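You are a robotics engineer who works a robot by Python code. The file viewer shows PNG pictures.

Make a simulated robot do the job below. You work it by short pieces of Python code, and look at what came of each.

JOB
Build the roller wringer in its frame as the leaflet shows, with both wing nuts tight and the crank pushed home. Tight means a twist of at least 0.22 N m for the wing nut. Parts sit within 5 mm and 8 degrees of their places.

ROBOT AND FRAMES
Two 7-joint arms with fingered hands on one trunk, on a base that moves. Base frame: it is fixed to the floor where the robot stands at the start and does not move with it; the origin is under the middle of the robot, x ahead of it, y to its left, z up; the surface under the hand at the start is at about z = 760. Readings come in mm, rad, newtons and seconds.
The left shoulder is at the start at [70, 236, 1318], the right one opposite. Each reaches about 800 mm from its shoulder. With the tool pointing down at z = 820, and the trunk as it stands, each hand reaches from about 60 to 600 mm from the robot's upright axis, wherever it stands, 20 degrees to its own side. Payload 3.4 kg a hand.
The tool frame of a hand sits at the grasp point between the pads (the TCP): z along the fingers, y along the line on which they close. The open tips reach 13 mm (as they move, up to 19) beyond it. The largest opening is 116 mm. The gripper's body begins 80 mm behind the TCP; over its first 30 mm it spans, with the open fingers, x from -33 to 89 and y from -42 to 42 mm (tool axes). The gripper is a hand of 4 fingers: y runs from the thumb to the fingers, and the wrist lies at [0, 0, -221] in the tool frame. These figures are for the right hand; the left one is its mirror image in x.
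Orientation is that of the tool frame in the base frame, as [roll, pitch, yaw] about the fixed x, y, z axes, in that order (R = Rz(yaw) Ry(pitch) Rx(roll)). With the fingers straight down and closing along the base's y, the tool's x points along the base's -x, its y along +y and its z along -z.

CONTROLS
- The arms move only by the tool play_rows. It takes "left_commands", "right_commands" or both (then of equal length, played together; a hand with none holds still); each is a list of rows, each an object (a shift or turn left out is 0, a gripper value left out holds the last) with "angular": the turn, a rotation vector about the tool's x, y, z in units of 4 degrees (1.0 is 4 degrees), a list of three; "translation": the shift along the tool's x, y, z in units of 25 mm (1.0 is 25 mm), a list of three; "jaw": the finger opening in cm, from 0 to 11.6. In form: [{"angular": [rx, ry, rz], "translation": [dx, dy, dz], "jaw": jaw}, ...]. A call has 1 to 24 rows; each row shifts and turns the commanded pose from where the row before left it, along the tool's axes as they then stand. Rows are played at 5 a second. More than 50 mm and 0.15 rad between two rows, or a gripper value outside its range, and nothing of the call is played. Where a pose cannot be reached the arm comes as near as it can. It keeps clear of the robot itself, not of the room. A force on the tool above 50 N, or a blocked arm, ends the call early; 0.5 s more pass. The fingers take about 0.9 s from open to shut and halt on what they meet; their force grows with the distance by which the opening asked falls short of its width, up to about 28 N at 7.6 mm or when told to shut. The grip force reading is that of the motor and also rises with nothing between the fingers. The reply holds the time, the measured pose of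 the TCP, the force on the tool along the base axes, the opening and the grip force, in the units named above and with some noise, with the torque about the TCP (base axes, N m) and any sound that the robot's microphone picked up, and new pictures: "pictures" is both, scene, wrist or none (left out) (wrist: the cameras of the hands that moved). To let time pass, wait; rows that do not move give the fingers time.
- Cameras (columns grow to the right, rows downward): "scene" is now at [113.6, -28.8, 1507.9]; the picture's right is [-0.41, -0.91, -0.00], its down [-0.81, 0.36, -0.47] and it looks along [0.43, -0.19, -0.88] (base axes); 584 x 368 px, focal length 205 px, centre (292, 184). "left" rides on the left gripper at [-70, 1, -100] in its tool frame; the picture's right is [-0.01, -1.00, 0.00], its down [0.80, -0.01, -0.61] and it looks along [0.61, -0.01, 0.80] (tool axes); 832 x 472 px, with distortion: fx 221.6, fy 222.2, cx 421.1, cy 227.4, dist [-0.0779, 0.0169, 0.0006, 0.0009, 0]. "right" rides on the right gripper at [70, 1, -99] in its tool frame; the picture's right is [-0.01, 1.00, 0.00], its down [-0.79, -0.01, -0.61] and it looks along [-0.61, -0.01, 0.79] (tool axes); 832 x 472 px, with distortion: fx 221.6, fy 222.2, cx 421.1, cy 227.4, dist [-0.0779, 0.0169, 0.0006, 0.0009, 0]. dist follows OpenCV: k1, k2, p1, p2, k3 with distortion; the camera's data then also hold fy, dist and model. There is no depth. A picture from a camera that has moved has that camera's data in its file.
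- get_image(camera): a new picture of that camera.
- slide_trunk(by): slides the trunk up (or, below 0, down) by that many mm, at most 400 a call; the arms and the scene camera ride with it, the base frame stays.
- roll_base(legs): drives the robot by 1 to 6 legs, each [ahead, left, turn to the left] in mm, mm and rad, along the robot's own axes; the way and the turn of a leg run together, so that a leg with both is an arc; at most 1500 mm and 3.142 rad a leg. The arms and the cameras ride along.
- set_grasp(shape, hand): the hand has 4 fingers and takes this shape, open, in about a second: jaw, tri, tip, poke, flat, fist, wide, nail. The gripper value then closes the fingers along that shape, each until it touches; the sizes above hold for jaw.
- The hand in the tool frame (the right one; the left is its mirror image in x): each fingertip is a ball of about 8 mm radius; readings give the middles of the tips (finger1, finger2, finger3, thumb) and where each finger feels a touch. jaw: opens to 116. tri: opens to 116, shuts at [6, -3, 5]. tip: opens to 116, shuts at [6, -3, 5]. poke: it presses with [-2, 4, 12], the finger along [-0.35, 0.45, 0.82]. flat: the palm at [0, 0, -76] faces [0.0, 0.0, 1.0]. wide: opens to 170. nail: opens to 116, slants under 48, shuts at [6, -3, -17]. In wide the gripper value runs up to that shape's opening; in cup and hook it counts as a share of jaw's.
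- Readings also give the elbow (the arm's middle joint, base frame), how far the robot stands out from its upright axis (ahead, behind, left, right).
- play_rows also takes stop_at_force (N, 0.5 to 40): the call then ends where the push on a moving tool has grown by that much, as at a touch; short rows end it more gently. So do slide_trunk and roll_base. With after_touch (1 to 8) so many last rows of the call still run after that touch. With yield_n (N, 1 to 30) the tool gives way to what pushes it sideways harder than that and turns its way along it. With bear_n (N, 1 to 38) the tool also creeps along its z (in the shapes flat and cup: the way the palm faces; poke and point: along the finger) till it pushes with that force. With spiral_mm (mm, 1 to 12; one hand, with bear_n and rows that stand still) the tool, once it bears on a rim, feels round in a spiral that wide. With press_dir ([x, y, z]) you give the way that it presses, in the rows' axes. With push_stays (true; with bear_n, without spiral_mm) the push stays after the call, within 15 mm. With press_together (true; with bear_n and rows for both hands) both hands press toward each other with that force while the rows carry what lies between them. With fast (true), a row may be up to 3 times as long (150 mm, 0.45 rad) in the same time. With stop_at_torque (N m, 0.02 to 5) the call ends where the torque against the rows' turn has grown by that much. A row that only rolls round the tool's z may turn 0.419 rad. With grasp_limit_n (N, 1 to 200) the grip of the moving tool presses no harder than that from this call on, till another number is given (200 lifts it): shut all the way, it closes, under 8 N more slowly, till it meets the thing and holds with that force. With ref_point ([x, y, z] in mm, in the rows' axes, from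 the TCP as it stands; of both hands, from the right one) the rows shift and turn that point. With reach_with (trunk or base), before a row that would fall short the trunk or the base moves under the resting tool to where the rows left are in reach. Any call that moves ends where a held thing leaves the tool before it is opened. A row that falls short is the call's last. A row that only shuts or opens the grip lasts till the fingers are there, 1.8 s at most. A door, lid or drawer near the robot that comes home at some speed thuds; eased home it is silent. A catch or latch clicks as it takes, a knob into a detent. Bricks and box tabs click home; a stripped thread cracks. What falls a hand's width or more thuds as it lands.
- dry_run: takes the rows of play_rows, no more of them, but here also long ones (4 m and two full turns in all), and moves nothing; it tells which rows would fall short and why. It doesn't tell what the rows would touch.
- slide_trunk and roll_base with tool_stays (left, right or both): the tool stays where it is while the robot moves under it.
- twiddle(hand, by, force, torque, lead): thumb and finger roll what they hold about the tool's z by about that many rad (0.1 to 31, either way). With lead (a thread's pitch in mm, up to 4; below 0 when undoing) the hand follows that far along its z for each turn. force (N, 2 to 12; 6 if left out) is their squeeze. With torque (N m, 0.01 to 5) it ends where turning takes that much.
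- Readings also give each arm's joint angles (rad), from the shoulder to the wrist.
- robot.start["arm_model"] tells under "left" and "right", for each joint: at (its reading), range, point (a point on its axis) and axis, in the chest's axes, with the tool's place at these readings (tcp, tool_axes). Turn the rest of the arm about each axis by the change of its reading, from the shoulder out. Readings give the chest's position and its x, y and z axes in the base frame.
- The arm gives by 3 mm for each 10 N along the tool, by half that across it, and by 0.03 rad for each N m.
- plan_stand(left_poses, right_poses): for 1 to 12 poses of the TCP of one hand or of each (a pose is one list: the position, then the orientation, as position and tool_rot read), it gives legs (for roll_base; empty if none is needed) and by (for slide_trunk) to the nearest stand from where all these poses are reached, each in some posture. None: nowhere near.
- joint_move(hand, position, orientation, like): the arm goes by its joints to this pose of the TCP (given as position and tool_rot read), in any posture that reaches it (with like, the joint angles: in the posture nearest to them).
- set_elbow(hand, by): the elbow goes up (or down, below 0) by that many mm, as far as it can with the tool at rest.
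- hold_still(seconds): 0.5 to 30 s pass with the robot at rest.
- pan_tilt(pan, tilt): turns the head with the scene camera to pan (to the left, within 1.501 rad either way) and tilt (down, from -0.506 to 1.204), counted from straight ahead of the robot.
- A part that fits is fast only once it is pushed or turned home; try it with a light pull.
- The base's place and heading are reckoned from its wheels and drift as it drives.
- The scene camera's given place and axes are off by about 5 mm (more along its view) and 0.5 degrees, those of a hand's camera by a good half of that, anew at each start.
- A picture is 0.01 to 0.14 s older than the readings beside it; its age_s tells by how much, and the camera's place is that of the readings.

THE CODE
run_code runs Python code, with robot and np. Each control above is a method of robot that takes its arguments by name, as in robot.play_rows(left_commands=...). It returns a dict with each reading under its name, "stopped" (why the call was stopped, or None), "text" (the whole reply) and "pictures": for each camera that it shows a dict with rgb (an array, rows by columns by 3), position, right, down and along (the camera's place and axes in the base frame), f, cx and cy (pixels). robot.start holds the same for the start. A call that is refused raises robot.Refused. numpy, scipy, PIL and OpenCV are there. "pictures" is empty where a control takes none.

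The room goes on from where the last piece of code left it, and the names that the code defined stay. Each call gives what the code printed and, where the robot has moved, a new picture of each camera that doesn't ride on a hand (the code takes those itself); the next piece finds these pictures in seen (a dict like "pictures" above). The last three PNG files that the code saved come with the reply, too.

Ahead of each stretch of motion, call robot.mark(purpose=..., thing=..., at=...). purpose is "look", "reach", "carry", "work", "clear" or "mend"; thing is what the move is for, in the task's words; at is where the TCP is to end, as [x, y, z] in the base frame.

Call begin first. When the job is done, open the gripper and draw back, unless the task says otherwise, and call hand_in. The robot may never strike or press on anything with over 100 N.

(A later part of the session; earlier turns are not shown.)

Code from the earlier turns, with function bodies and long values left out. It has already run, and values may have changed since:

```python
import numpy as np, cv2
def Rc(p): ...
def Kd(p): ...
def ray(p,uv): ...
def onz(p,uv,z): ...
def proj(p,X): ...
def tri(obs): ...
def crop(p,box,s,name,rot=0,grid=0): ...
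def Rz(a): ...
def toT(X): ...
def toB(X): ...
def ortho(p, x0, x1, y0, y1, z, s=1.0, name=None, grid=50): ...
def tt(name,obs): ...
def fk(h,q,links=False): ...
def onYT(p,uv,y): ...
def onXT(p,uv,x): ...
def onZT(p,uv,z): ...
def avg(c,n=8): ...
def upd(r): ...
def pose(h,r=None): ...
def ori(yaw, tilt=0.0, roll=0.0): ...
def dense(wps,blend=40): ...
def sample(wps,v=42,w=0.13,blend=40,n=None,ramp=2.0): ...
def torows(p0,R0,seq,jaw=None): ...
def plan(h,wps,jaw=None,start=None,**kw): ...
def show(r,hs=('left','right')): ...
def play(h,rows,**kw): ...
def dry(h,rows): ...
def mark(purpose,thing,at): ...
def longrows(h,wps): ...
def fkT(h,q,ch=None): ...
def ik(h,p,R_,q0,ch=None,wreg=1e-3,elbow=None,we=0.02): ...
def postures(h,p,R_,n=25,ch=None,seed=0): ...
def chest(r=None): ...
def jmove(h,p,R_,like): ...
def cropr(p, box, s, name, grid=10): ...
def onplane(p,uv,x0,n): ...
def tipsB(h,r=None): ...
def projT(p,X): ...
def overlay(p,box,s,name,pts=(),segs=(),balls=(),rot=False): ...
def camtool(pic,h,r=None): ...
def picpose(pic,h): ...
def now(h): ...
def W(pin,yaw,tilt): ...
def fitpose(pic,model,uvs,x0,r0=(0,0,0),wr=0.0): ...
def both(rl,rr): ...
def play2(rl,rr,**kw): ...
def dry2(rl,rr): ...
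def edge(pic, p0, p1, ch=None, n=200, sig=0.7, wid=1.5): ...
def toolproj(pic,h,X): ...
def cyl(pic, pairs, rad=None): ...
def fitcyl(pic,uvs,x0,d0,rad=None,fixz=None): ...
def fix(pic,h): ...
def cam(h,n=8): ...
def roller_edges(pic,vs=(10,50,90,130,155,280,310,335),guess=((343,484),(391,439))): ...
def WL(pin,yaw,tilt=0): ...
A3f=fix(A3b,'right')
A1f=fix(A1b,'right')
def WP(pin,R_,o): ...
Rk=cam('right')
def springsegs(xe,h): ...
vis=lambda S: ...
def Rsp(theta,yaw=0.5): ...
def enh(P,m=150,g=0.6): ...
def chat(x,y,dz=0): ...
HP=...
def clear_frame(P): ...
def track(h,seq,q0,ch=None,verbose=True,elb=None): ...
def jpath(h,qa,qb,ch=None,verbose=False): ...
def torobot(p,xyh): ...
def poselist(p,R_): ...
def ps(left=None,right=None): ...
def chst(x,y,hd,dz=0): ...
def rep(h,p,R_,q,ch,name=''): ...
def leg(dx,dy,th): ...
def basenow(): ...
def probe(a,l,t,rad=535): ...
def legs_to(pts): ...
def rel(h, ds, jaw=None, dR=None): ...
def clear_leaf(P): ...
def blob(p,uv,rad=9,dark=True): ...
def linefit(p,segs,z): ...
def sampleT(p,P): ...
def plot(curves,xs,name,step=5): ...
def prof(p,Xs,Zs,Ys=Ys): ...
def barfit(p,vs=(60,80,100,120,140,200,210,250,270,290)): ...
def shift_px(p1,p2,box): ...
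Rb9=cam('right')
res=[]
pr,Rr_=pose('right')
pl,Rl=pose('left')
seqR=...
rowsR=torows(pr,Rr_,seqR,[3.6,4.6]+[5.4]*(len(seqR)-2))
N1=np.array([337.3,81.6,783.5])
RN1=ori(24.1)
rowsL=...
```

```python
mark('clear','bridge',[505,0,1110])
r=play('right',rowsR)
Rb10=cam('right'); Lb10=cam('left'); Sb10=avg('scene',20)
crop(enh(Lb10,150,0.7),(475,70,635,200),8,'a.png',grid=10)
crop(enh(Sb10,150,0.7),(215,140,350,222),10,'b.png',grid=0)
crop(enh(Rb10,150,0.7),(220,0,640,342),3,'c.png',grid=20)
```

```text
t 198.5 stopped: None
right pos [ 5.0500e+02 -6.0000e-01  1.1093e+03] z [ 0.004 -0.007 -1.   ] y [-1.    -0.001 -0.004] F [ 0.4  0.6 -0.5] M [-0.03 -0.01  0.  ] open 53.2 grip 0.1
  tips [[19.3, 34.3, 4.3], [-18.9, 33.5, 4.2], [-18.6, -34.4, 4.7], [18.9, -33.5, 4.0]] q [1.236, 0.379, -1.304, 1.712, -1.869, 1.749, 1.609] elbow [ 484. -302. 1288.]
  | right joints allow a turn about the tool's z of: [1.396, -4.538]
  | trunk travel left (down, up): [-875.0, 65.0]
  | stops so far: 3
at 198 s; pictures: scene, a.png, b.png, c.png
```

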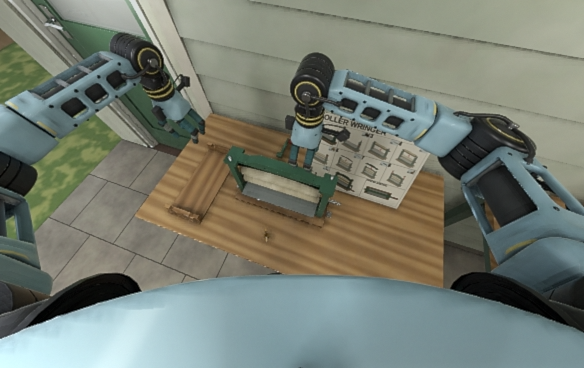

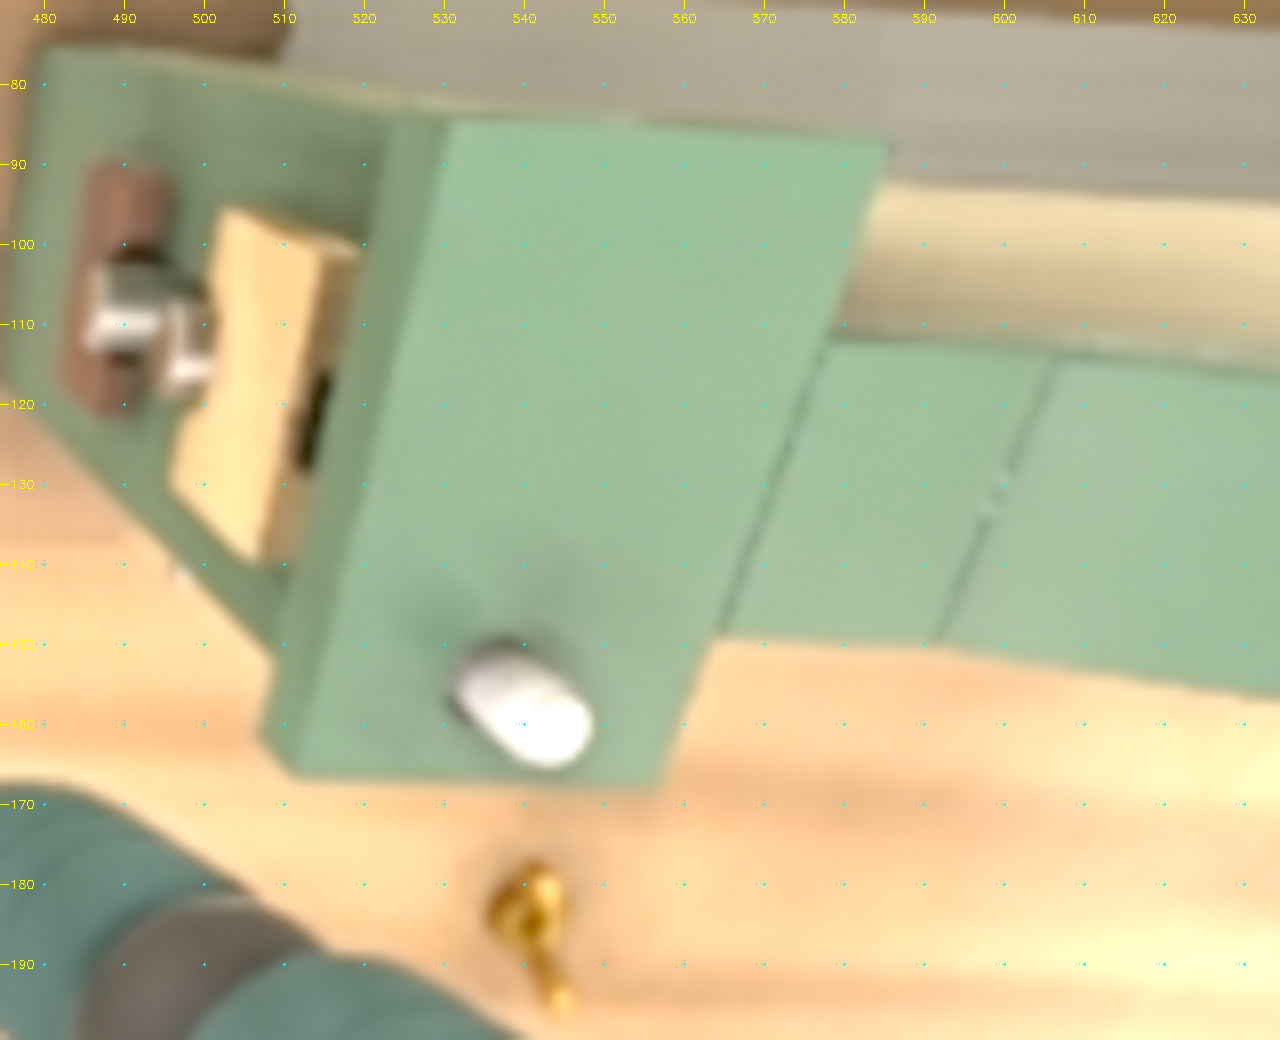

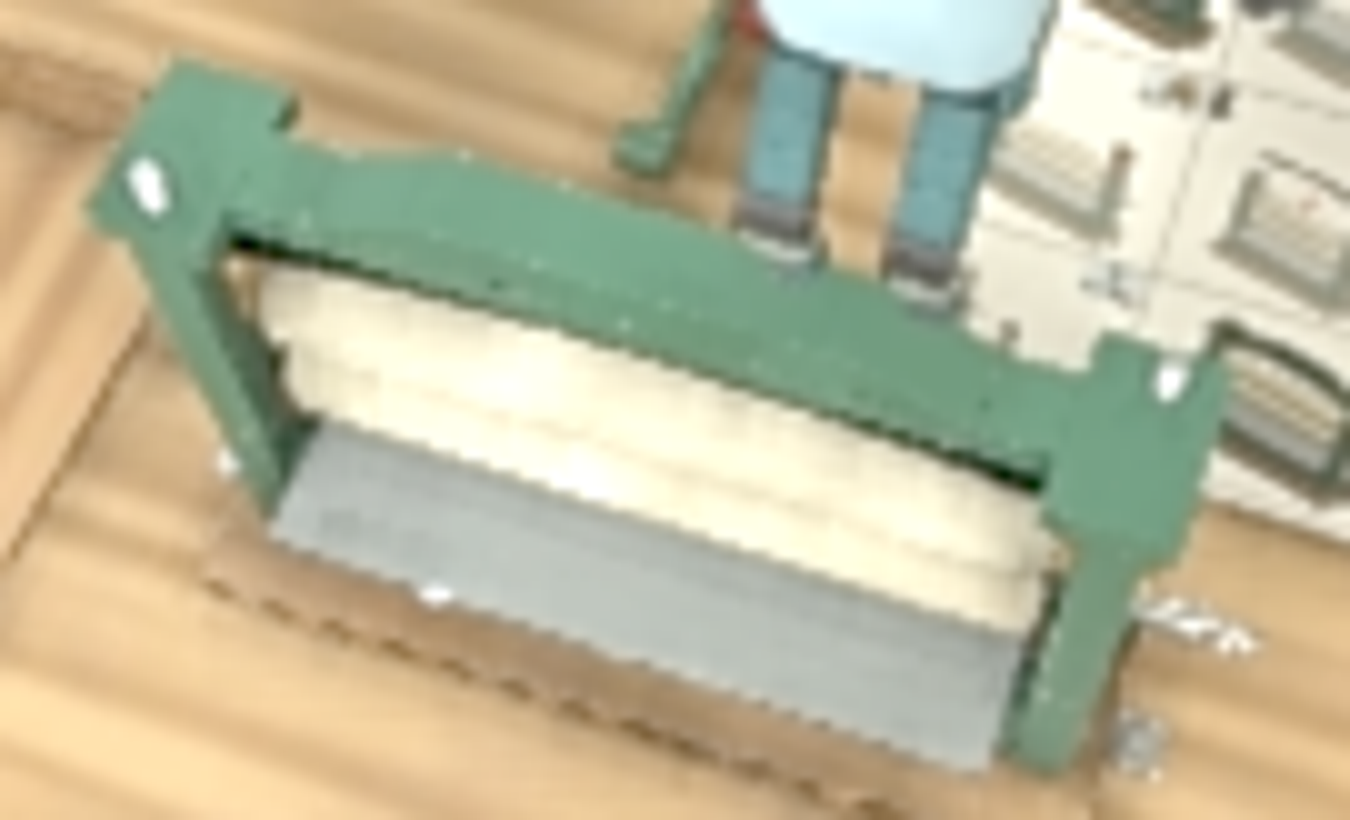

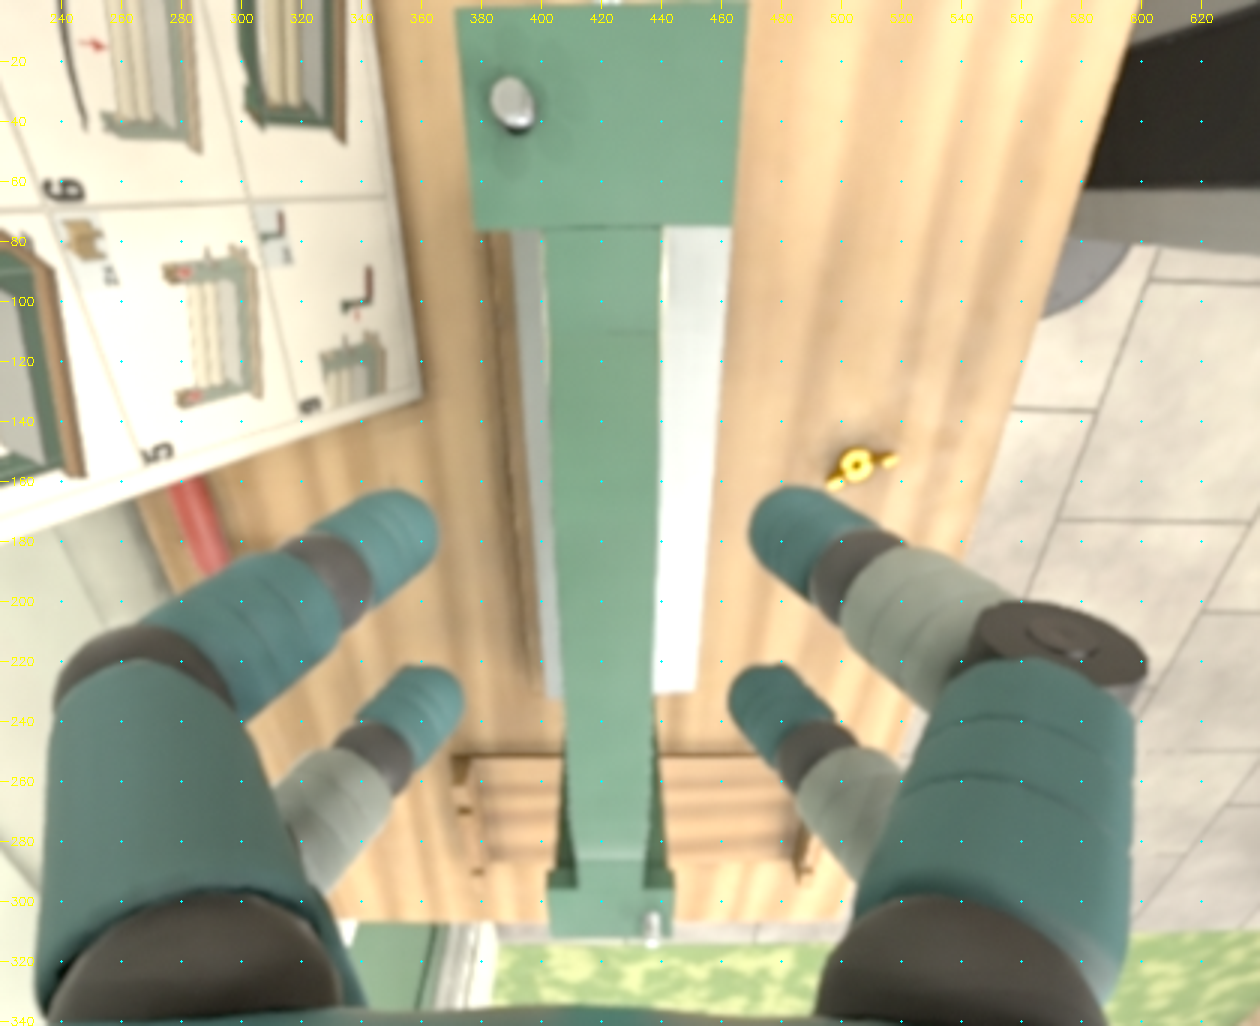

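```python
print('L stud top (left cam)',onZT(Lb10,(543.8,160.7),1017.5),'tri',toT(tri([(Lb10,(543.8,160.7)),(Rb10,(437.2,314))])[0]))
print('nut1',toT(tri([(Rb9,(534.1,123.5)),(Lb10,(539.7,184.3))])[0]))
N1=np.array([337.3,81.6,780.5])
rowsL=plan('left',[(np.array([375,290,1060.]),ori(10)),(np.array([340,110,920.]),RN1),(N1+np.array([0,0,45]),RN1)],blend=70,jaw=(4.8,2.6))
rr=dry('left',rowsL)
if 'every row' in rr['text']:
    mark('reach','wing nut',N1)
    r=play('left',rowsL)
    Ln1=cam('left'); crop(Ln1,(300,60,540,280),5,'a.png',grid=10); print(now('left'))
```

```text
L stud top (left cam) [ 484.6096305   244.28226294 1017.5       ] tri [ 483.8285314   244.36825817 1017.72655828]
nut1 [336.22255923  83.32061531 759.62259506]
13 rows: every row is in reach
left fingertips at the last pose, as now bent (base frame): [[361.0, -30.0, 821.0], [323.0, -30.0, 821.0], [323.0, -94.0, 822.0], [360.0, -94.0, 822.0]]
t 202.4 stopped: None
left pos [338.5  81.5 827.4] z [ 0.001  0.005 -1.   ] y [-0.406  0.914  0.004] F [0.4 0.4 0.2] M [-0.01 -0.03 -0.02] open 25.8 grip 0.1
  tips [[-18.6, 21.4, 4.9], [18.8, 20.7, 4.4], [18.7, -20.4, 3.8], [-18.0, -21.1, 5.5]] q [0.744, 0.576, -1.688, 1.723, -2.407, 1.187, -0.129] elbow [ 176.  300. 1186.]
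  | left joints allow a turn about the tool's z of: [3.316, -3.665]
  | trunk travel left (down, up): [-875.0, 65.0]
  | stops so far: 3
(array([336.95252439,  80.10643255, 826.99779604]), array([[-9.14714557e-01, -4.04094609e-01, -2.19661612e-03],
       [-4.04100579e-01,  9.14701316e-01,  4.92178061e-03],
       [ 2.03826374e-05,  5.38967822e-03, -9.99985475e-01]]))
at 202 s; pictures: scene, a.png
```

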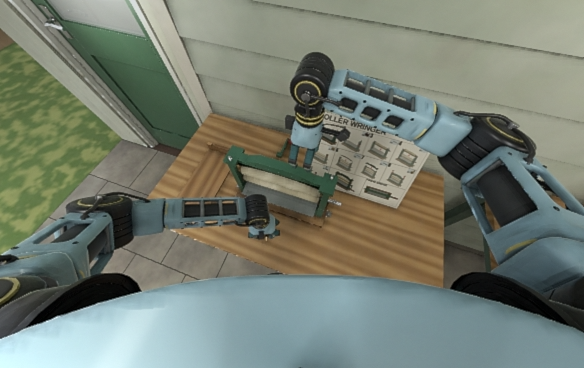

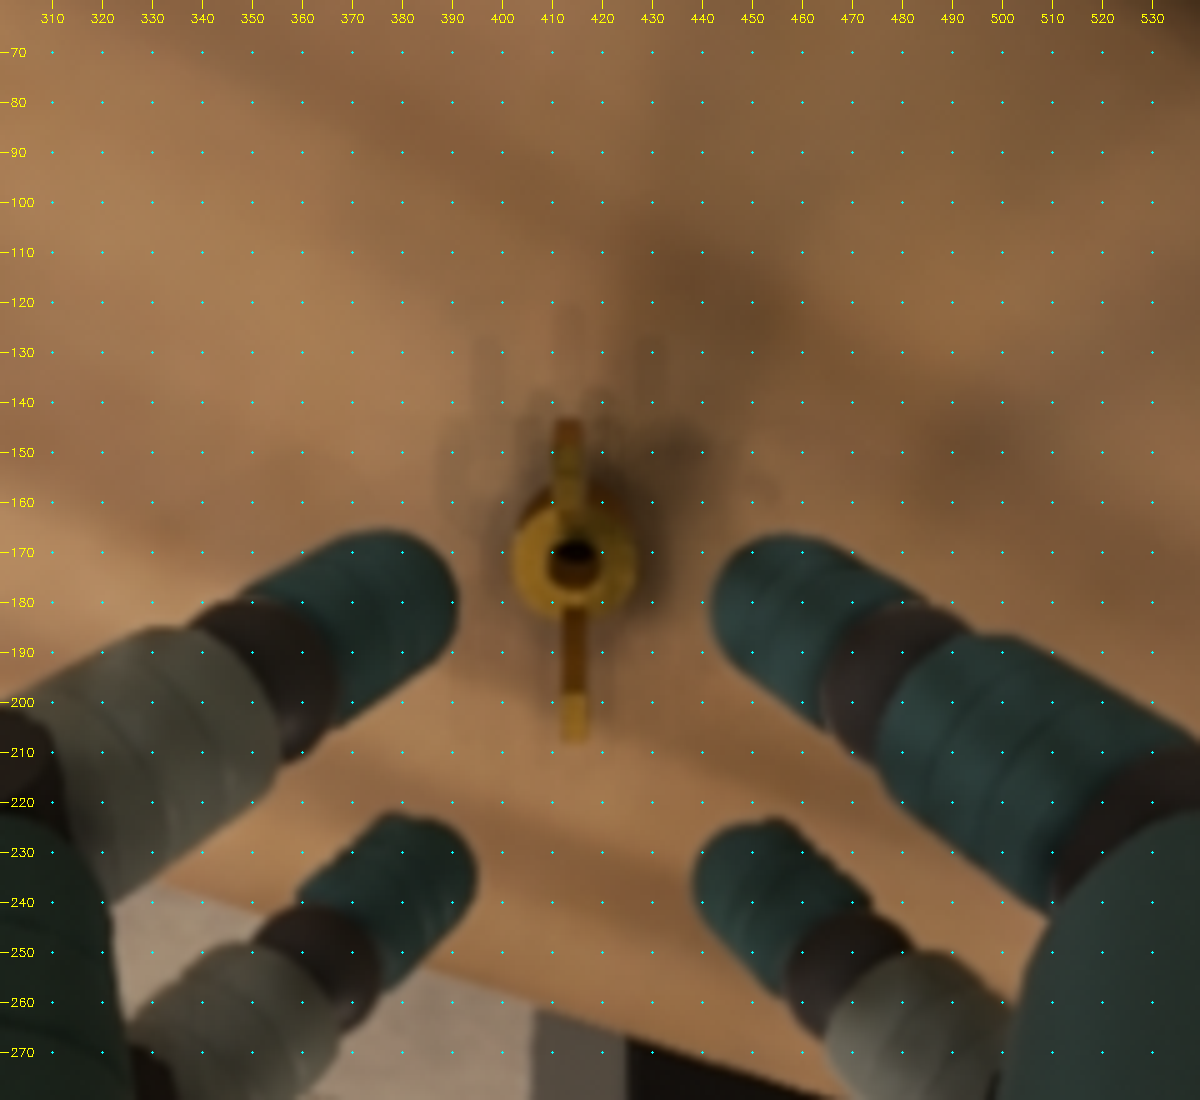

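```python
pn,Rn=picpose(Ln1['raw'],'left')
T_=lambda X:(Rn.T@(X-pn)).round(2)
for z in (769,770,771,772): print('hub',z,T_(onZT(Ln1,(414.2,172.2),z)),'dia',np.linalg.norm(onZT(Ln1,(401.7,172),z)-onZT(Ln1,(426.8,172),z)).round(1),'bore',np.linalg.norm(onZT(Ln1,(408.8,172),z)-onZT(Ln1,(419.6,172),z)).round(1))
for z in (781,783,785): print('wing',z,[T_(onZT(Ln1,uv,z)) for uv in [(414.3,207.7),(414.3,198.3),(413.2,156),(413.1,147.3)]])
tips=np.array(r['left_fingertips'])
overlay(enh(Ln1,130,0.8),(360,130,480,260),9,'a.png',balls=[(pn+Rn@t,8) for t in tips])
```

```text
hub 769 [-1.79  2.51 58.01] dia 18.9 bore 8.1
hub 770 [-2.22  2.49 57.01] dia 18.8 bore 8.1
hub 771 [-2.65  2.46 56.01] dia 18.7 bore 8.0
hub 772 [-3.08  2.43 55.01] dia 18.5 bore 8.0
wing 781 [array([22.11,  2.35, 46.01]), array([13.82,  2.28, 46.01]), array([-18.44,   2.77,  46.01]), array([-24.24,   2.78,  46.01])]
wing 783 [array([20.85,  2.3 , 44.01]), array([12.67,  2.23, 44.01]), array([-19.14,   2.7 ,  44.01]), array([-24.86,   2.71,  44.01])]
wing 785 [array([19.58,  2.24, 42.01]), array([11.52,  2.17, 42.01]), array([-19.85,   2.64,  42.01]), array([-25.48,   2.65,  42.01])]
at 202 s; pictures: a.png
```

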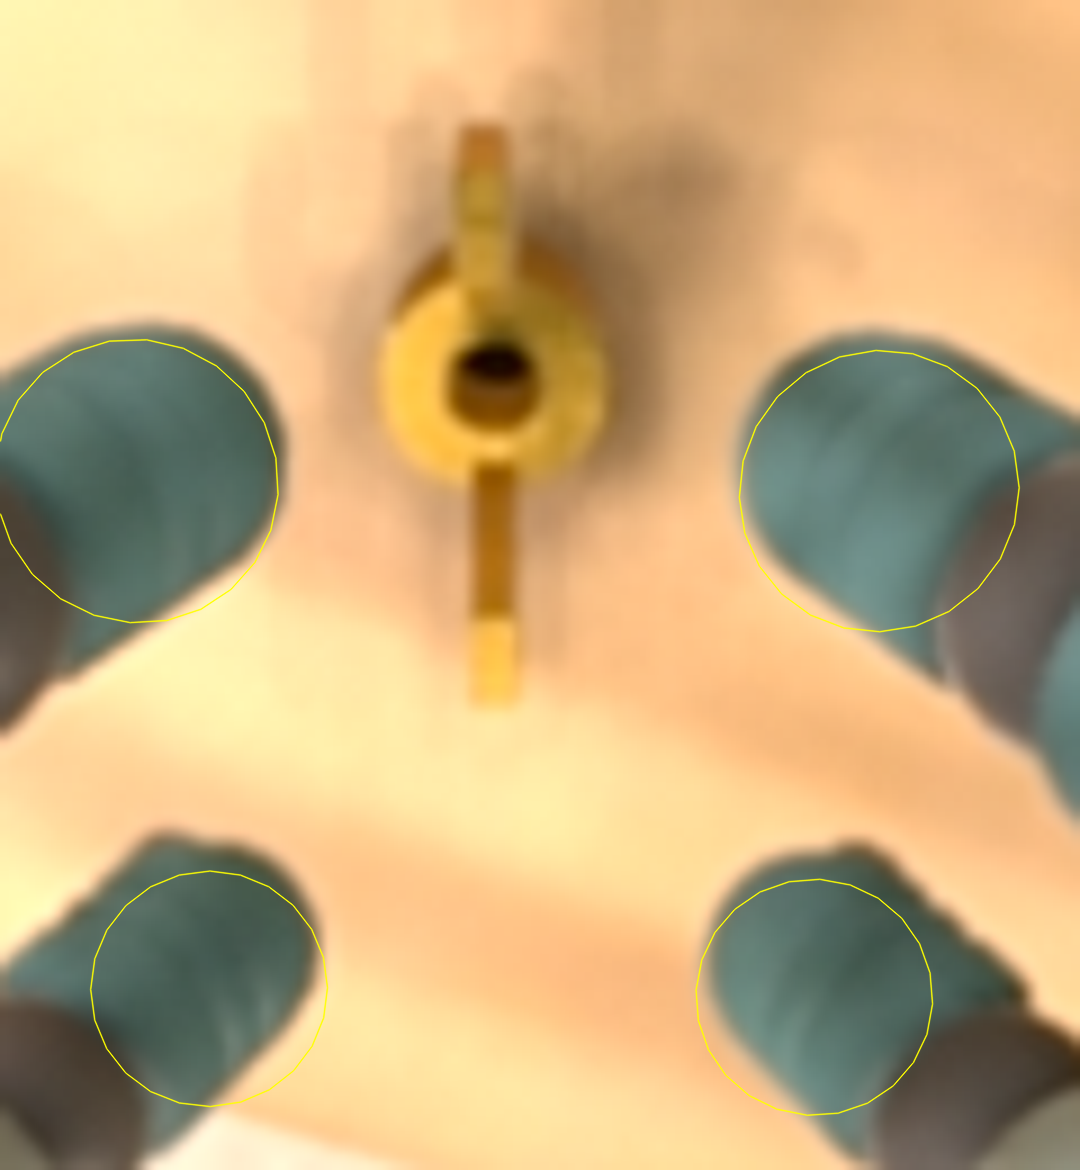

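```python
def trel(ds,jaw=None,rz=None):
    # cumulative offsets in the present tool frame; rz cumulative degrees about tool z
    seq=[(np.array(d,float),Rz(np.radians(rz[i])) if rz is not None else np.eye(3)) for i,d in enumerate(ds)]
    return torows(np.zeros(3),np.eye(3),seq,jaw)
r=play('left',trel([(-1.2,1.3,9),(-2.0,2.2,24),(-2.1,2.3,38),(-2.1,2.3,45)],jaw=[2.4,2.0,1.8,1.6],rz=[-.3,-.5,-.5,-.5]))
Ln2=cam('left'); pn,Rn=picpose(Ln2['raw'],'left'); print(pn)
tips=np.array(r['left_fingertips'])
overlay(enh(Ln2,130,0.8),(360,140,480,270),9,'a.png',balls=[(pn+Rn@t,8) for t in tips])
crop(enh(Ln2,130,0.8),(360,140,480,270),9,'b.png',grid=5)
```

```text
t 203.6 stopped: None
left pos [338.9  84.  781. ] z [-0.001  0.002 -1.   ] y [-0.415  0.91   0.003] F [-0.4  0.4  0.1] M [-0.05 -0.   -0.01] open 16.8 grip 0.0
  tips [[-19.6, 16.1, 4.1], [19.4, 15.6, 4.0], [19.8, -14.9, 3.3], [-17.0, -16.1, 4.1]] q [0.688, 0.506, -1.703, 1.531, -2.423, 1.072, -0.175] elbow [ 175.  283. 1168.]
  | left joints allow a turn about the tool's z of: [3.316, -3.665]
  | trunk travel left (down, up): [-875.0, 65.0]
  | stops so far: 3
[339.25607801  85.42381394 781.13307506]
at 204 s; pictures: scene, a.png, b.png
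```

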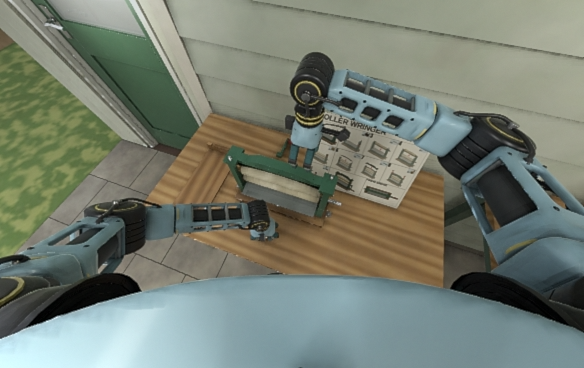

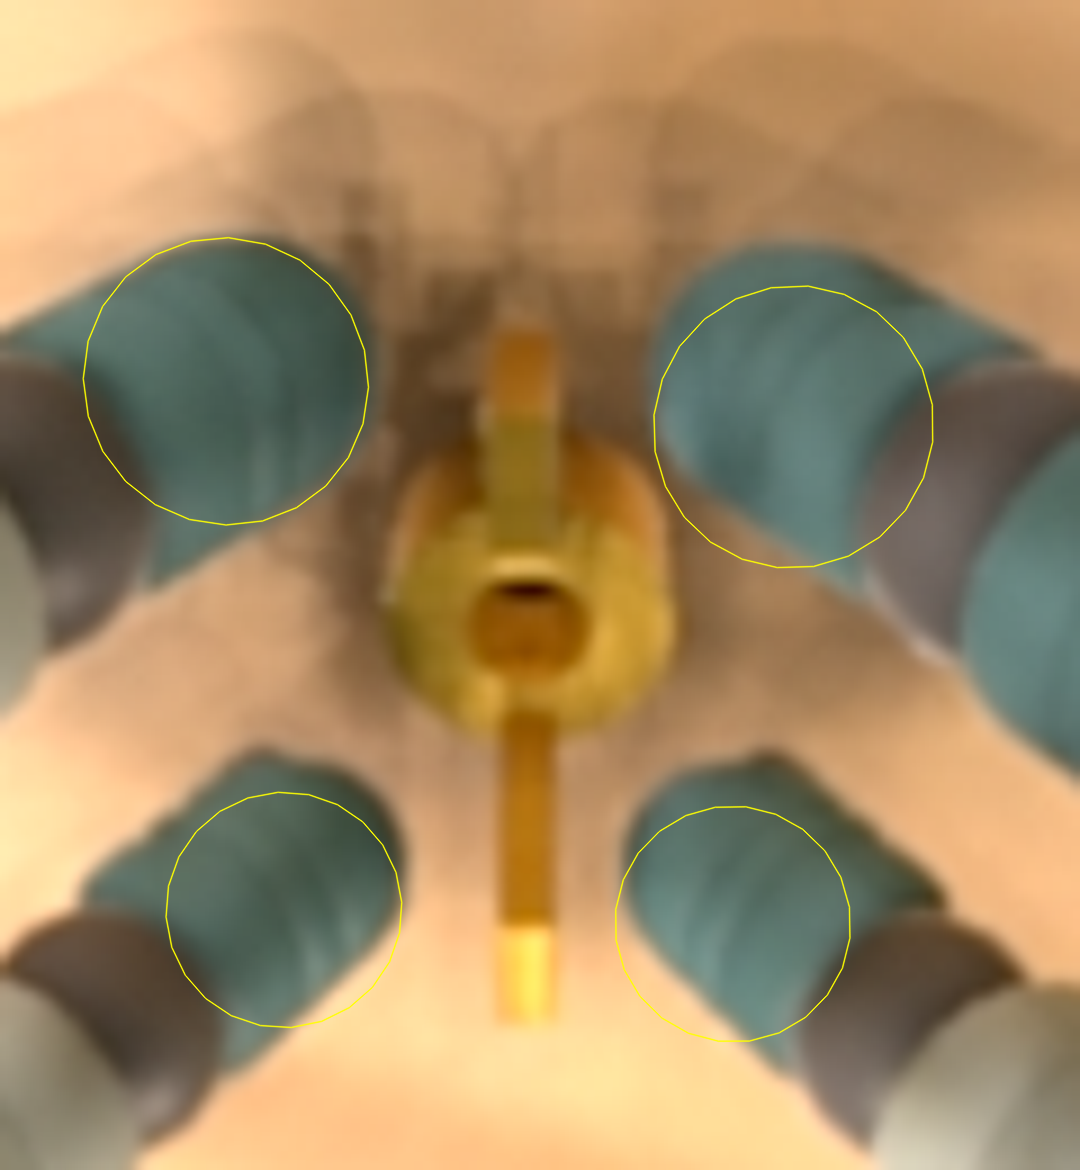

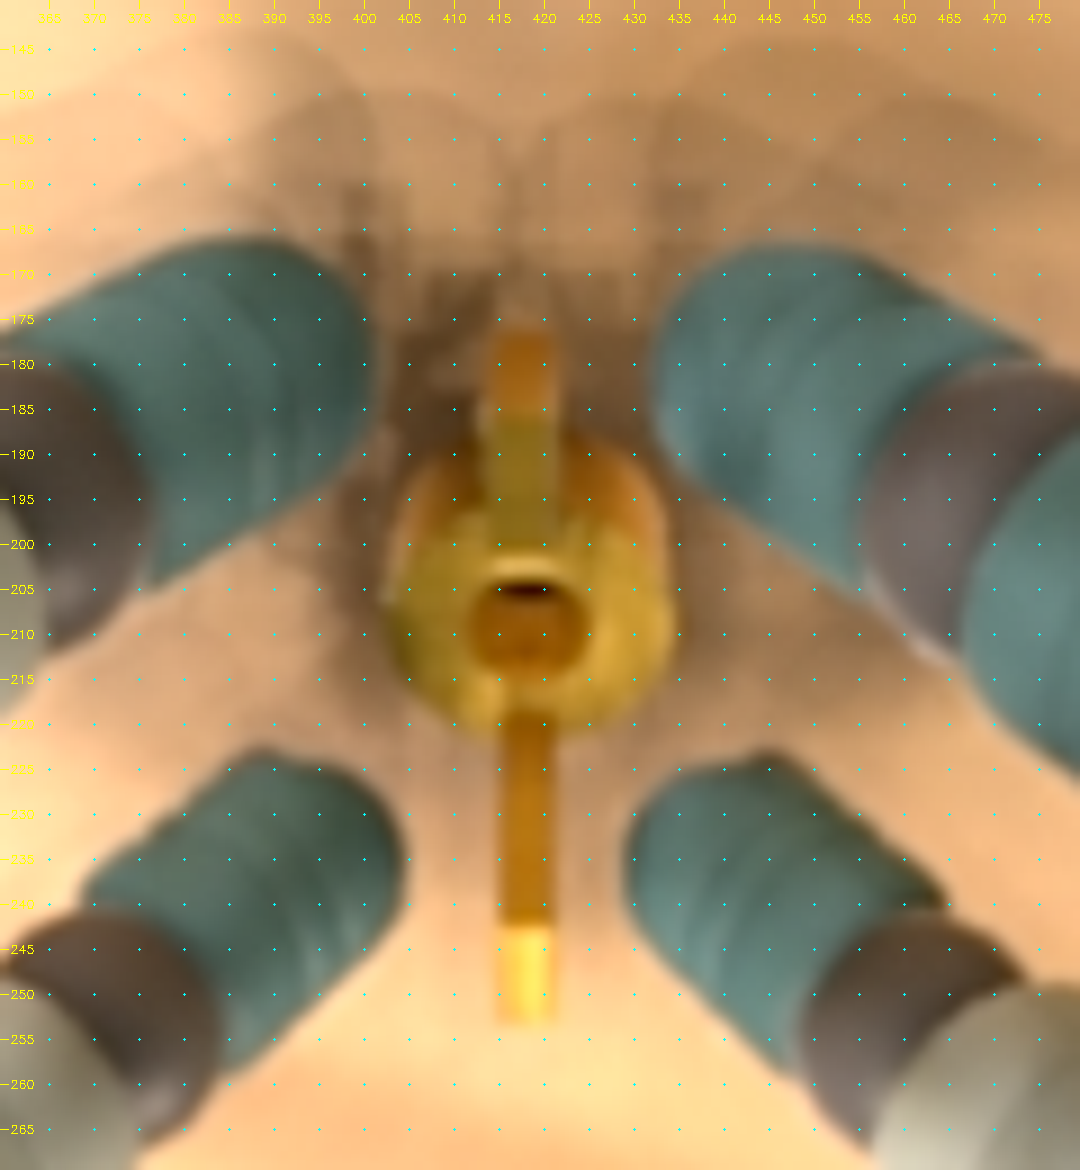

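```python
print('tri hub',toT(tri([(Ln1,(414.2,172.2)),(Ln2,(418.2,209.3))])[0]),'tri far tip',toT(tri([(Ln1,(414.3,207.7)),(Ln2,(418.2,253.3))])[0]),'tri near tip',toT(tri([(Ln1,(413.1,147.3)),(Ln2,(417.3,186))])[0]))
for z in (769,770,771): print('hub',z,T_(onZT(Ln2,(418.2,209.3),z)))
for z in (782,783,784): print('wing',z,[T_(onZT(Ln2,uv,z)) for uv in [(418.2,253.3),(418.2,242.4),(417.4,201.3),(417.3,186)]])
```

```text
tri hub [336.13478006  83.02712306 765.88372046] tri far tip [315.50915179  73.48240597 780.70812844] tri near tip [358.36821036  93.13442865 783.1358586 ]
hub 769 [ 1.84 -0.92 12.13]
hub 770 [ 1.2  -0.92 11.13]
hub 771 [ 0.56 -0.93 10.13]
wing 782 [array([25.31, -1.06, -0.86]), array([16.48, -1.05, -0.86]), array([-11.33,  -0.59,  -0.88]), array([-19.97,  -0.54,  -0.88])]
wing 783 [array([24.35, -1.07, -1.86]), array([15.61, -1.06, -1.86]), array([-11.92,  -0.61,  -1.88]), array([-20.47,  -0.56,  -1.88])]
wing 784 [array([23.38, -1.08, -2.86]), array([14.73, -1.07, -2.86]), array([-12.51,  -0.62,  -2.88]), array([-20.97,  -0.57,  -2.88])]
at 204 s; pictures: none, as the robot has not moved
```

```python
r=play('left',trel([(1.8,-0.5,0),(1.8,-0.5,0)],jaw=[1.3,1.0])+[{'jaw':0.0}],grasp_limit_n=20)
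Ln3=cam('left'); pn,Rn=picpose(Ln3['raw'],'left'); print(pn)
crop(enh(Ln3,130,0.8),(360,140,480,270),9,'b.png',grid=5)
```

```text
t 204.6 stopped: None
left pos [338.7  84.2 781.3] z [ 0.001  0.003 -1.   ] y [-0.415  0.91   0.003] F [ 0.6 -0.3 -0.3] M [ 0.02 -0.04 -0.01] open 9.8 grip 20.1
  tips [[-18.5, 6.3, 1.8], [19.3, 7.0, 2.3], [18.7, -7.4, 2.2], [-18.1, -7.6, 1.3]] q [0.686, 0.504, -1.703, 1.531, -2.426, 1.072, -0.169] elbow [ 176.  283. 1170.]
  | left_mean force: [-0.45, -0.04, 0.03]
  | left_touch: [[-17.4, 1.1, 2.2], [19.2, 2.1, 2.2], [19.1, -2.3, 1.6], [-17.8, -3.4, 2.3]]
  | right_mean force: [0.17, -0.11, 0.16]
  | left joints allow a turn about the tool's z of: [3.316, -3.665]
  | trunk travel left (down, up): [-875.0, 65.0]
  | stops so far: 3
[338.90065308  85.00543901 780.78714217]
at 205 s; pictures: scene, b.png
```

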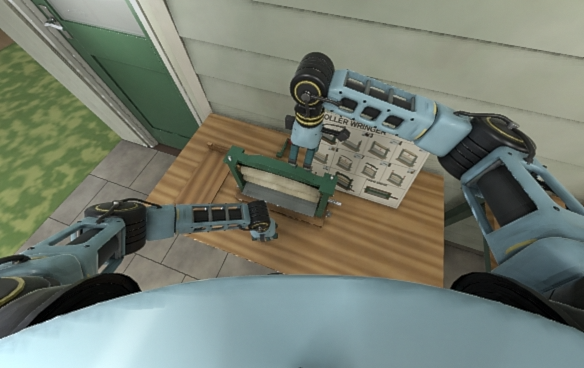

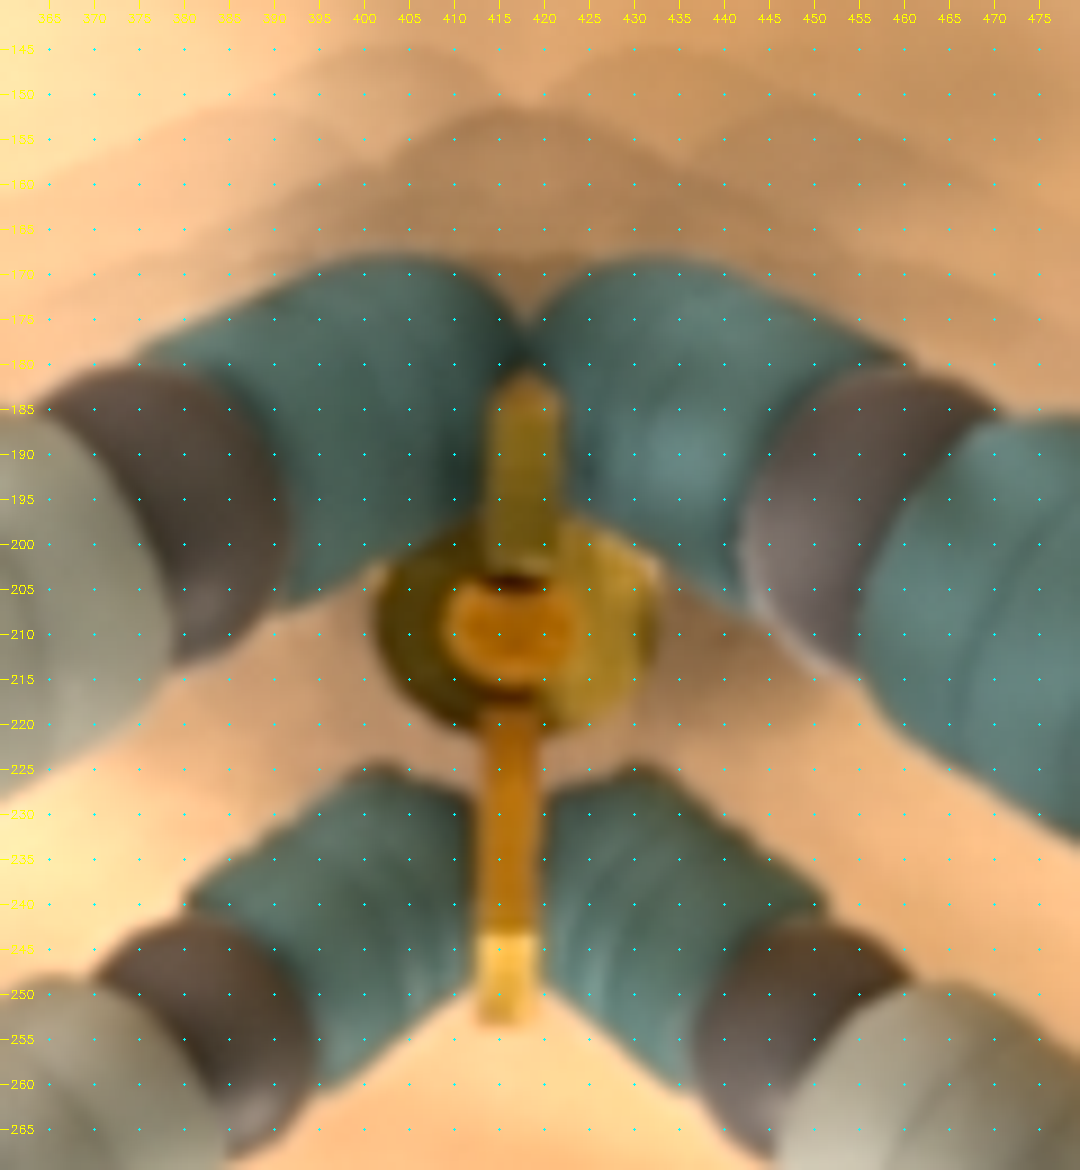

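```python
STL=np.array([484.6,244.3,1017.5])
pl,Rl=pose('left')
wps=[(pl+np.array([0,0,50.]),Rl),(np.array([352,150,960.]),ori(60)),(np.array([410,222,1085.]),ori(115)),(np.array([STL[0],STL[1],1085.]),ori(140)),(np.array([STL[0],STL[1],1052.]),ori(140))]
seq=sample([(pl,Rl)]+wps,blend=[30,60,50,25])
NP=np.array([[0,0,22],[23,0,10],[-23,0,10.]])
print([(round(clear_frame(p+np.r_[HP*[-1,1,1],NP]@R_.T))) for p,R_ in seq])
rows=torows(pl,Rl,seq); rr=dry('left',rows)
q=np.array(r['left_joint angles']); qs=track('left',seq,q,verbose=False); print(qs[-1].round(2))
```

```text
[42, 42, 42, 43, 46, 49, 44, 38, 33, 30, 36, 47, 44, 43, 45, 51, 45, 41, 20, 10]
20 rows: every row is in reach
left fingertips at the last pose, as now bent (base frame): [[527.0, 42.0, 1049.0], [543.0, 8.0, 1049.0], [555.0, 14.0, 1049.0], [540.0, 48.0, 1049.0]]
[ 1.04  0.71 -1.14  1.59 -1.96  1.64  1.31]
at 205 s; pictures: scene
```

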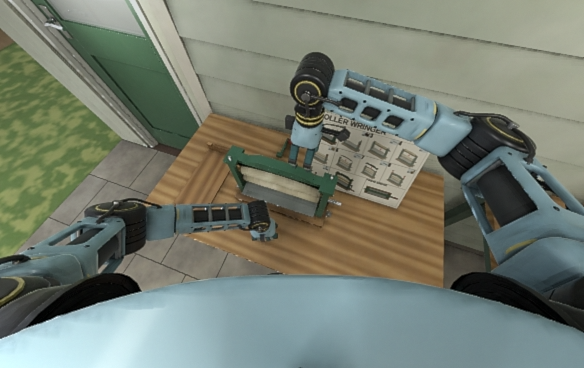

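```python
wps=[(pl+np.array([0,0,50.]),ori(30)),(np.array([348,150,960.]),ori(90)),(np.array([410,222,1085.]),ori(150)),(np.array([STL[0],STL[1],1085.]),ori(177)),(np.array([STL[0],STL[1],1051.]),ori(180))]
seq=sample([(pl,Rl)]+wps,blend=[30,60,50,25],w=0.14,v=45)
print([(round(clear_frame(p+np.r_[HP*[-1,1,1],NP]@R_.T))) for p,R_ in seq])
rows=torows(pl,Rl,seq); print(len(rows),max(np.linalg.norm(x['angular']) for x in rows)*np.radians(4))
rr=dry('left',rows)
if 'every row' in rr['text']:
    mark('carry','wing nut',[STL[0],STL[1],1038])
    r=play('left',rows)
    Ln4=cam('left'); Rn4=cam('right'); pn,Rn=picpose(Ln4['raw'],'left'); print(pn)
    crop(enh(Ln4,150,0.8),(330,110,510,280),7,'a.png',grid=10)
    crop(enh(Rn4,180,0.8),(395,280,480,340),14,'b.png',grid=5)
```

```text
[42, 44, 46, 51, 57, 56, 54, 53, 52, 52, 43, 35, 30, 36, 41, 39, 41, 45, 51, 45, 41, 20, 9]
23 0.13538340065603244
23 rows: every row is in reach
left fingertips at the last pose, as now bent (base frame): [[521.0, 30.0, 1048.0], [555.0, 14.0, 1048.0], [561.0, 27.0, 1048.0], [528.0, 43.0, 1048.0]]
t 209.7 stopped: None
left pos [ 483.4  243.9 1051.5] z [ 0.001 -0.005 -1.   ] y [ 0.001 -1.     0.005] F [-0.   0.3 -0.6] M [-0.01  0.03 -0.01] open 9.7 grip 19.9
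  tips [[-18.5, 6.3, 1.8], [19.3, 7.0, 2.3], [18.7, -7.4, 2.2], [-18.1, -7.6, 1.3]] q [0.929, 0.689, -0.991, 1.611, -2.049, 1.703, 1.976] elbow [ 192.  340. 1247.]
  | left_touch: [[-17.6, 0.7, 1.8], [19.5, 1.3, 2.7], [18.2, -2.9, 1.4], [-17.8, -3.9, 1.9]]
  | left joints allow a turn about the tool's z of: [5.061, -1.222]
  | trunk travel left (down, up): [-875.0, 65.0]
  | stops so far: 3
[ 482.32959183  246.22654998 1049.78286255]
at 210 s; pictures: scene, a.png, b.png
```

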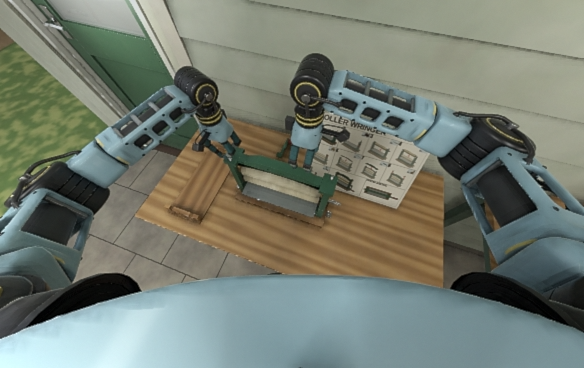

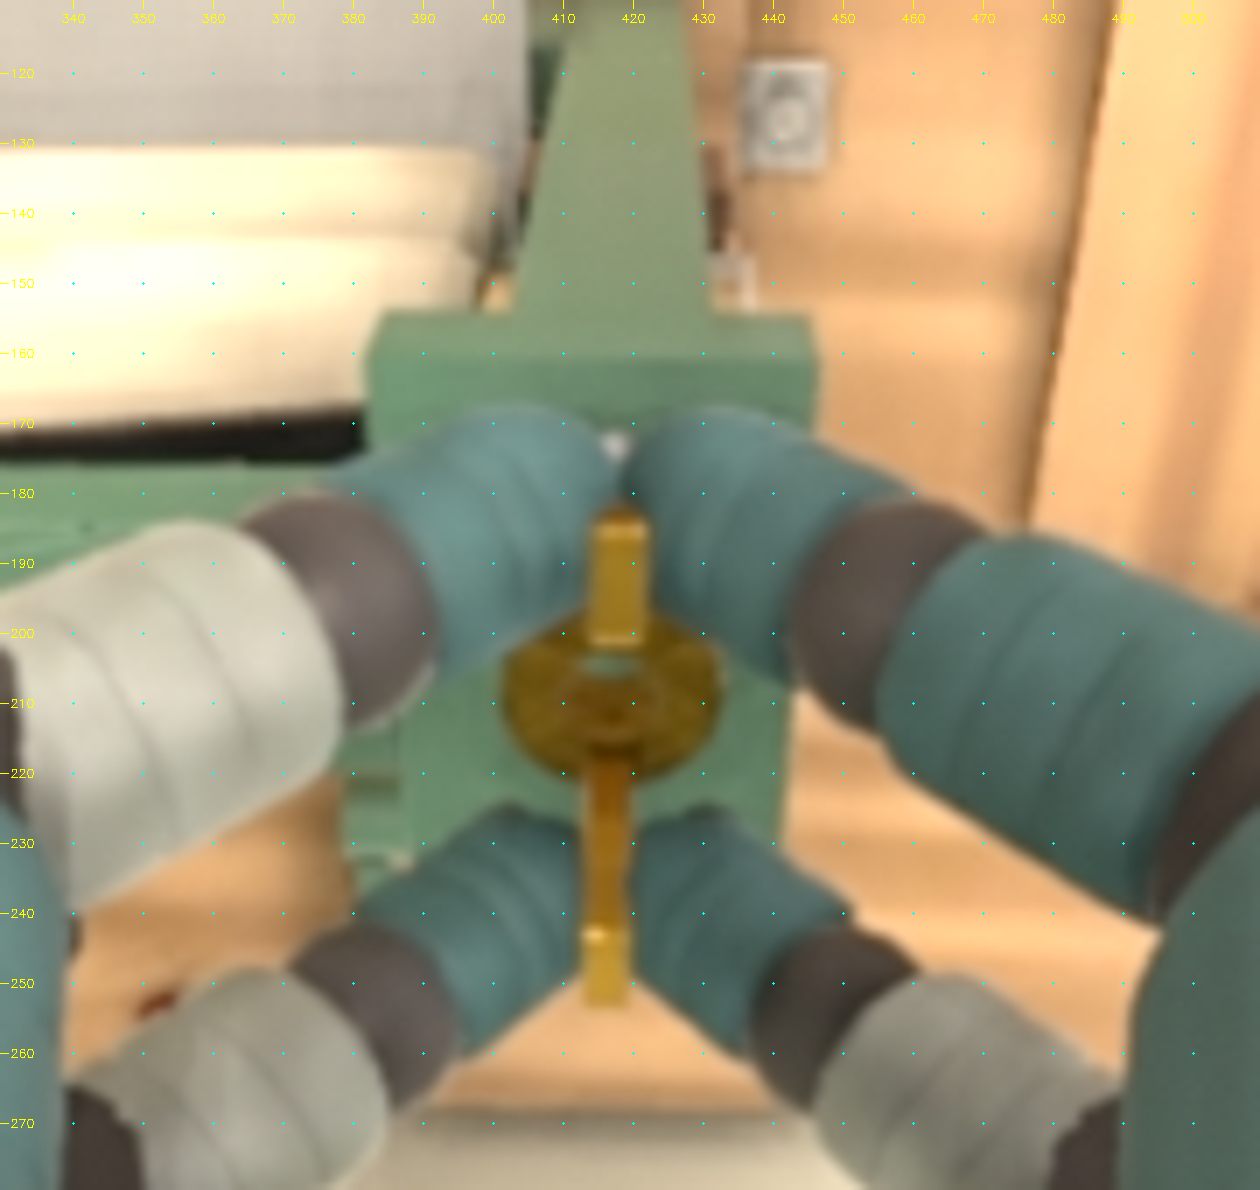

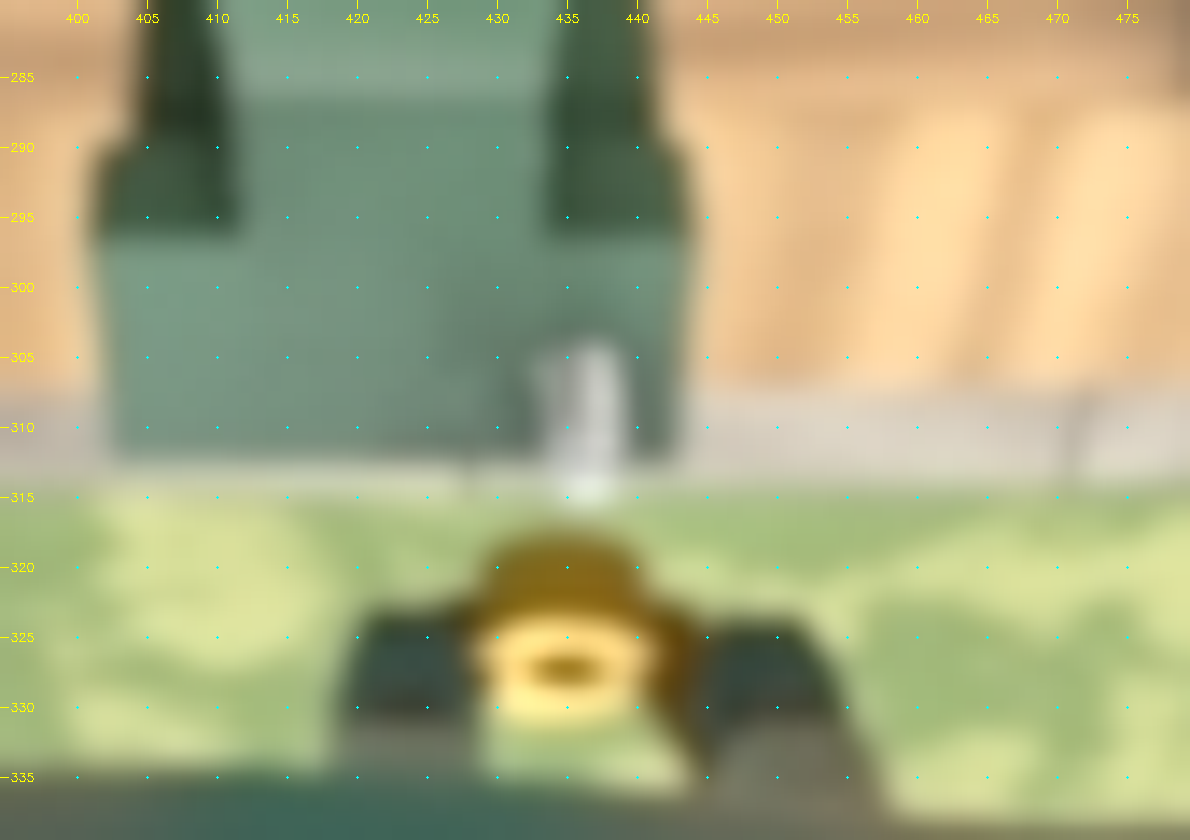

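```python
T_=lambda X:(Rn.T@(X-pn)).round(2)
def ontool(p,uv,zt,h):
    pn,Rn=picpose(p['raw'],h); c=Rn.T@(toT(p['position'])-pn); d=Rn.T@toT(ray(p,uv)); return c+d*(zt-c[2])/d[2]
print('hub in tool',ontool(Ln4,(416.8,209.4),11,'left').round(2))
for z in (1001.5,1003):
    A,B=onZT(Ln4,(381.7,160.7),z),onZT(Ln4,(446.8,161),z); print(z,'pad front corners',T_(A),T_(B),np.linalg.norm(A-B).round(1))
    print('   stud from Lb10: corner',onZT(Lb10,(511,166.7),z).round(1),'inner',onZT(Lb10,(556.5,168.3),z).round(1),'base',onZT(Lb10,(537,155.3),z).round(1))
A,B=onXT(Ln4,edge(Ln4,(398,148),(410,148)),473),onXT(Ln4,edge(Ln4,(425,150),(434,150)),473); print('post',T_(A),T_(B),T_((A+B)/2))
print('stud glimpse',T_(onZT(Ln4,(417.3,173),1003)))
print('right cam: stud',onYT(Rn4,(436.4,314.3),244.3).round(1),onYT(Rn4,(436.1,306),244.3).round(1),'nut',onYT(Rn4,(434.9,327.2),244.3).round(1),onYT(Rn4,(434.9,317.3),244.3-9.4).round(1))
```

```text
hub in tool [ 1.19 -0.1  11.  ]
1001.5 pad front corners [-14.25  24.51  48.38] [-14.43 -20.14  48.14] 44.6
   stud from Lb10: corner [ 472.2  264.7 1001.5] inner [ 472.   219.9 1001.5] base [ 483.8  243.  1001.5]
1003 pad front corners [-14.81  24.24  46.88] [-15.   -19.95  46.63] 44.2
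   stud from Lb10: corner [ 472.8  265.3 1003. ] inner [ 472.6  220.9 1003. ] base [ 484.3  243.8 1003. ]
post [-9.6  12.77 91.  ] [ -9.54 -11.07  86.36] [-9.57  0.85 88.68]
stud glimpse [-6.050e+00  4.000e-02  4.677e+01]
right cam: stud [ 481.7  244.3 1018.5] [ 481.5  244.3 1003.7] nut [ 485.   244.3 1039.7] [ 484.8  234.9 1029.2]
at 210 s; pictures: none, as the robot has not moved
```

```python
r=play('left',trel([(-2.2,0.5,2),(-3.3,0.7,5.5),(-3.3,0.7,8)]))
Ln5=cam('left'); Rn5=cam('right'); pn,Rn=picpose(Ln5['raw'],'left'); print(pn)
crop(enh(Ln5,150,0.8),(360,130,480,270),9,'a.png',grid=5)
crop(enh(Rn5,180,0.8),(410,295,465,340),20,'b.png',grid=5)
```

```text
t 210.7 stopped: None
left pos [ 480.9  245.2 1041.8] z [ 0.003 -0.004 -1.   ] y [ 0.001 -1.     0.004] F [ 0.1 -0.1 -0.4] M [-0.03 -0.03  0.  ] open 9.2 grip 19.5
  tips [[-18.5, 6.3, 1.8], [19.3, 7.0, 2.3], [18.7, -7.4, 2.2], [-18.1, -7.6, 1.3]] q [0.909, 0.7, -0.997, 1.62, -2.058, 1.684, 1.974] elbow [ 186.  340. 1242.]
  | left_touch: [[-18.0, 0.8, 1.2], [18.3, 2.2, 2.0], [18.2, -2.3, 1.5], [-18.2, -2.5, 2.3]]
  | left joints allow a turn about the tool's z of: [5.061, -1.222]
  | trunk travel left (down, up): [-875.0, 65.0]
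  | stops so far: 3
[ 479.03357793  245.8778878  1042.00025251]
at 211 s; pictures: scene, a.png, b.png
```

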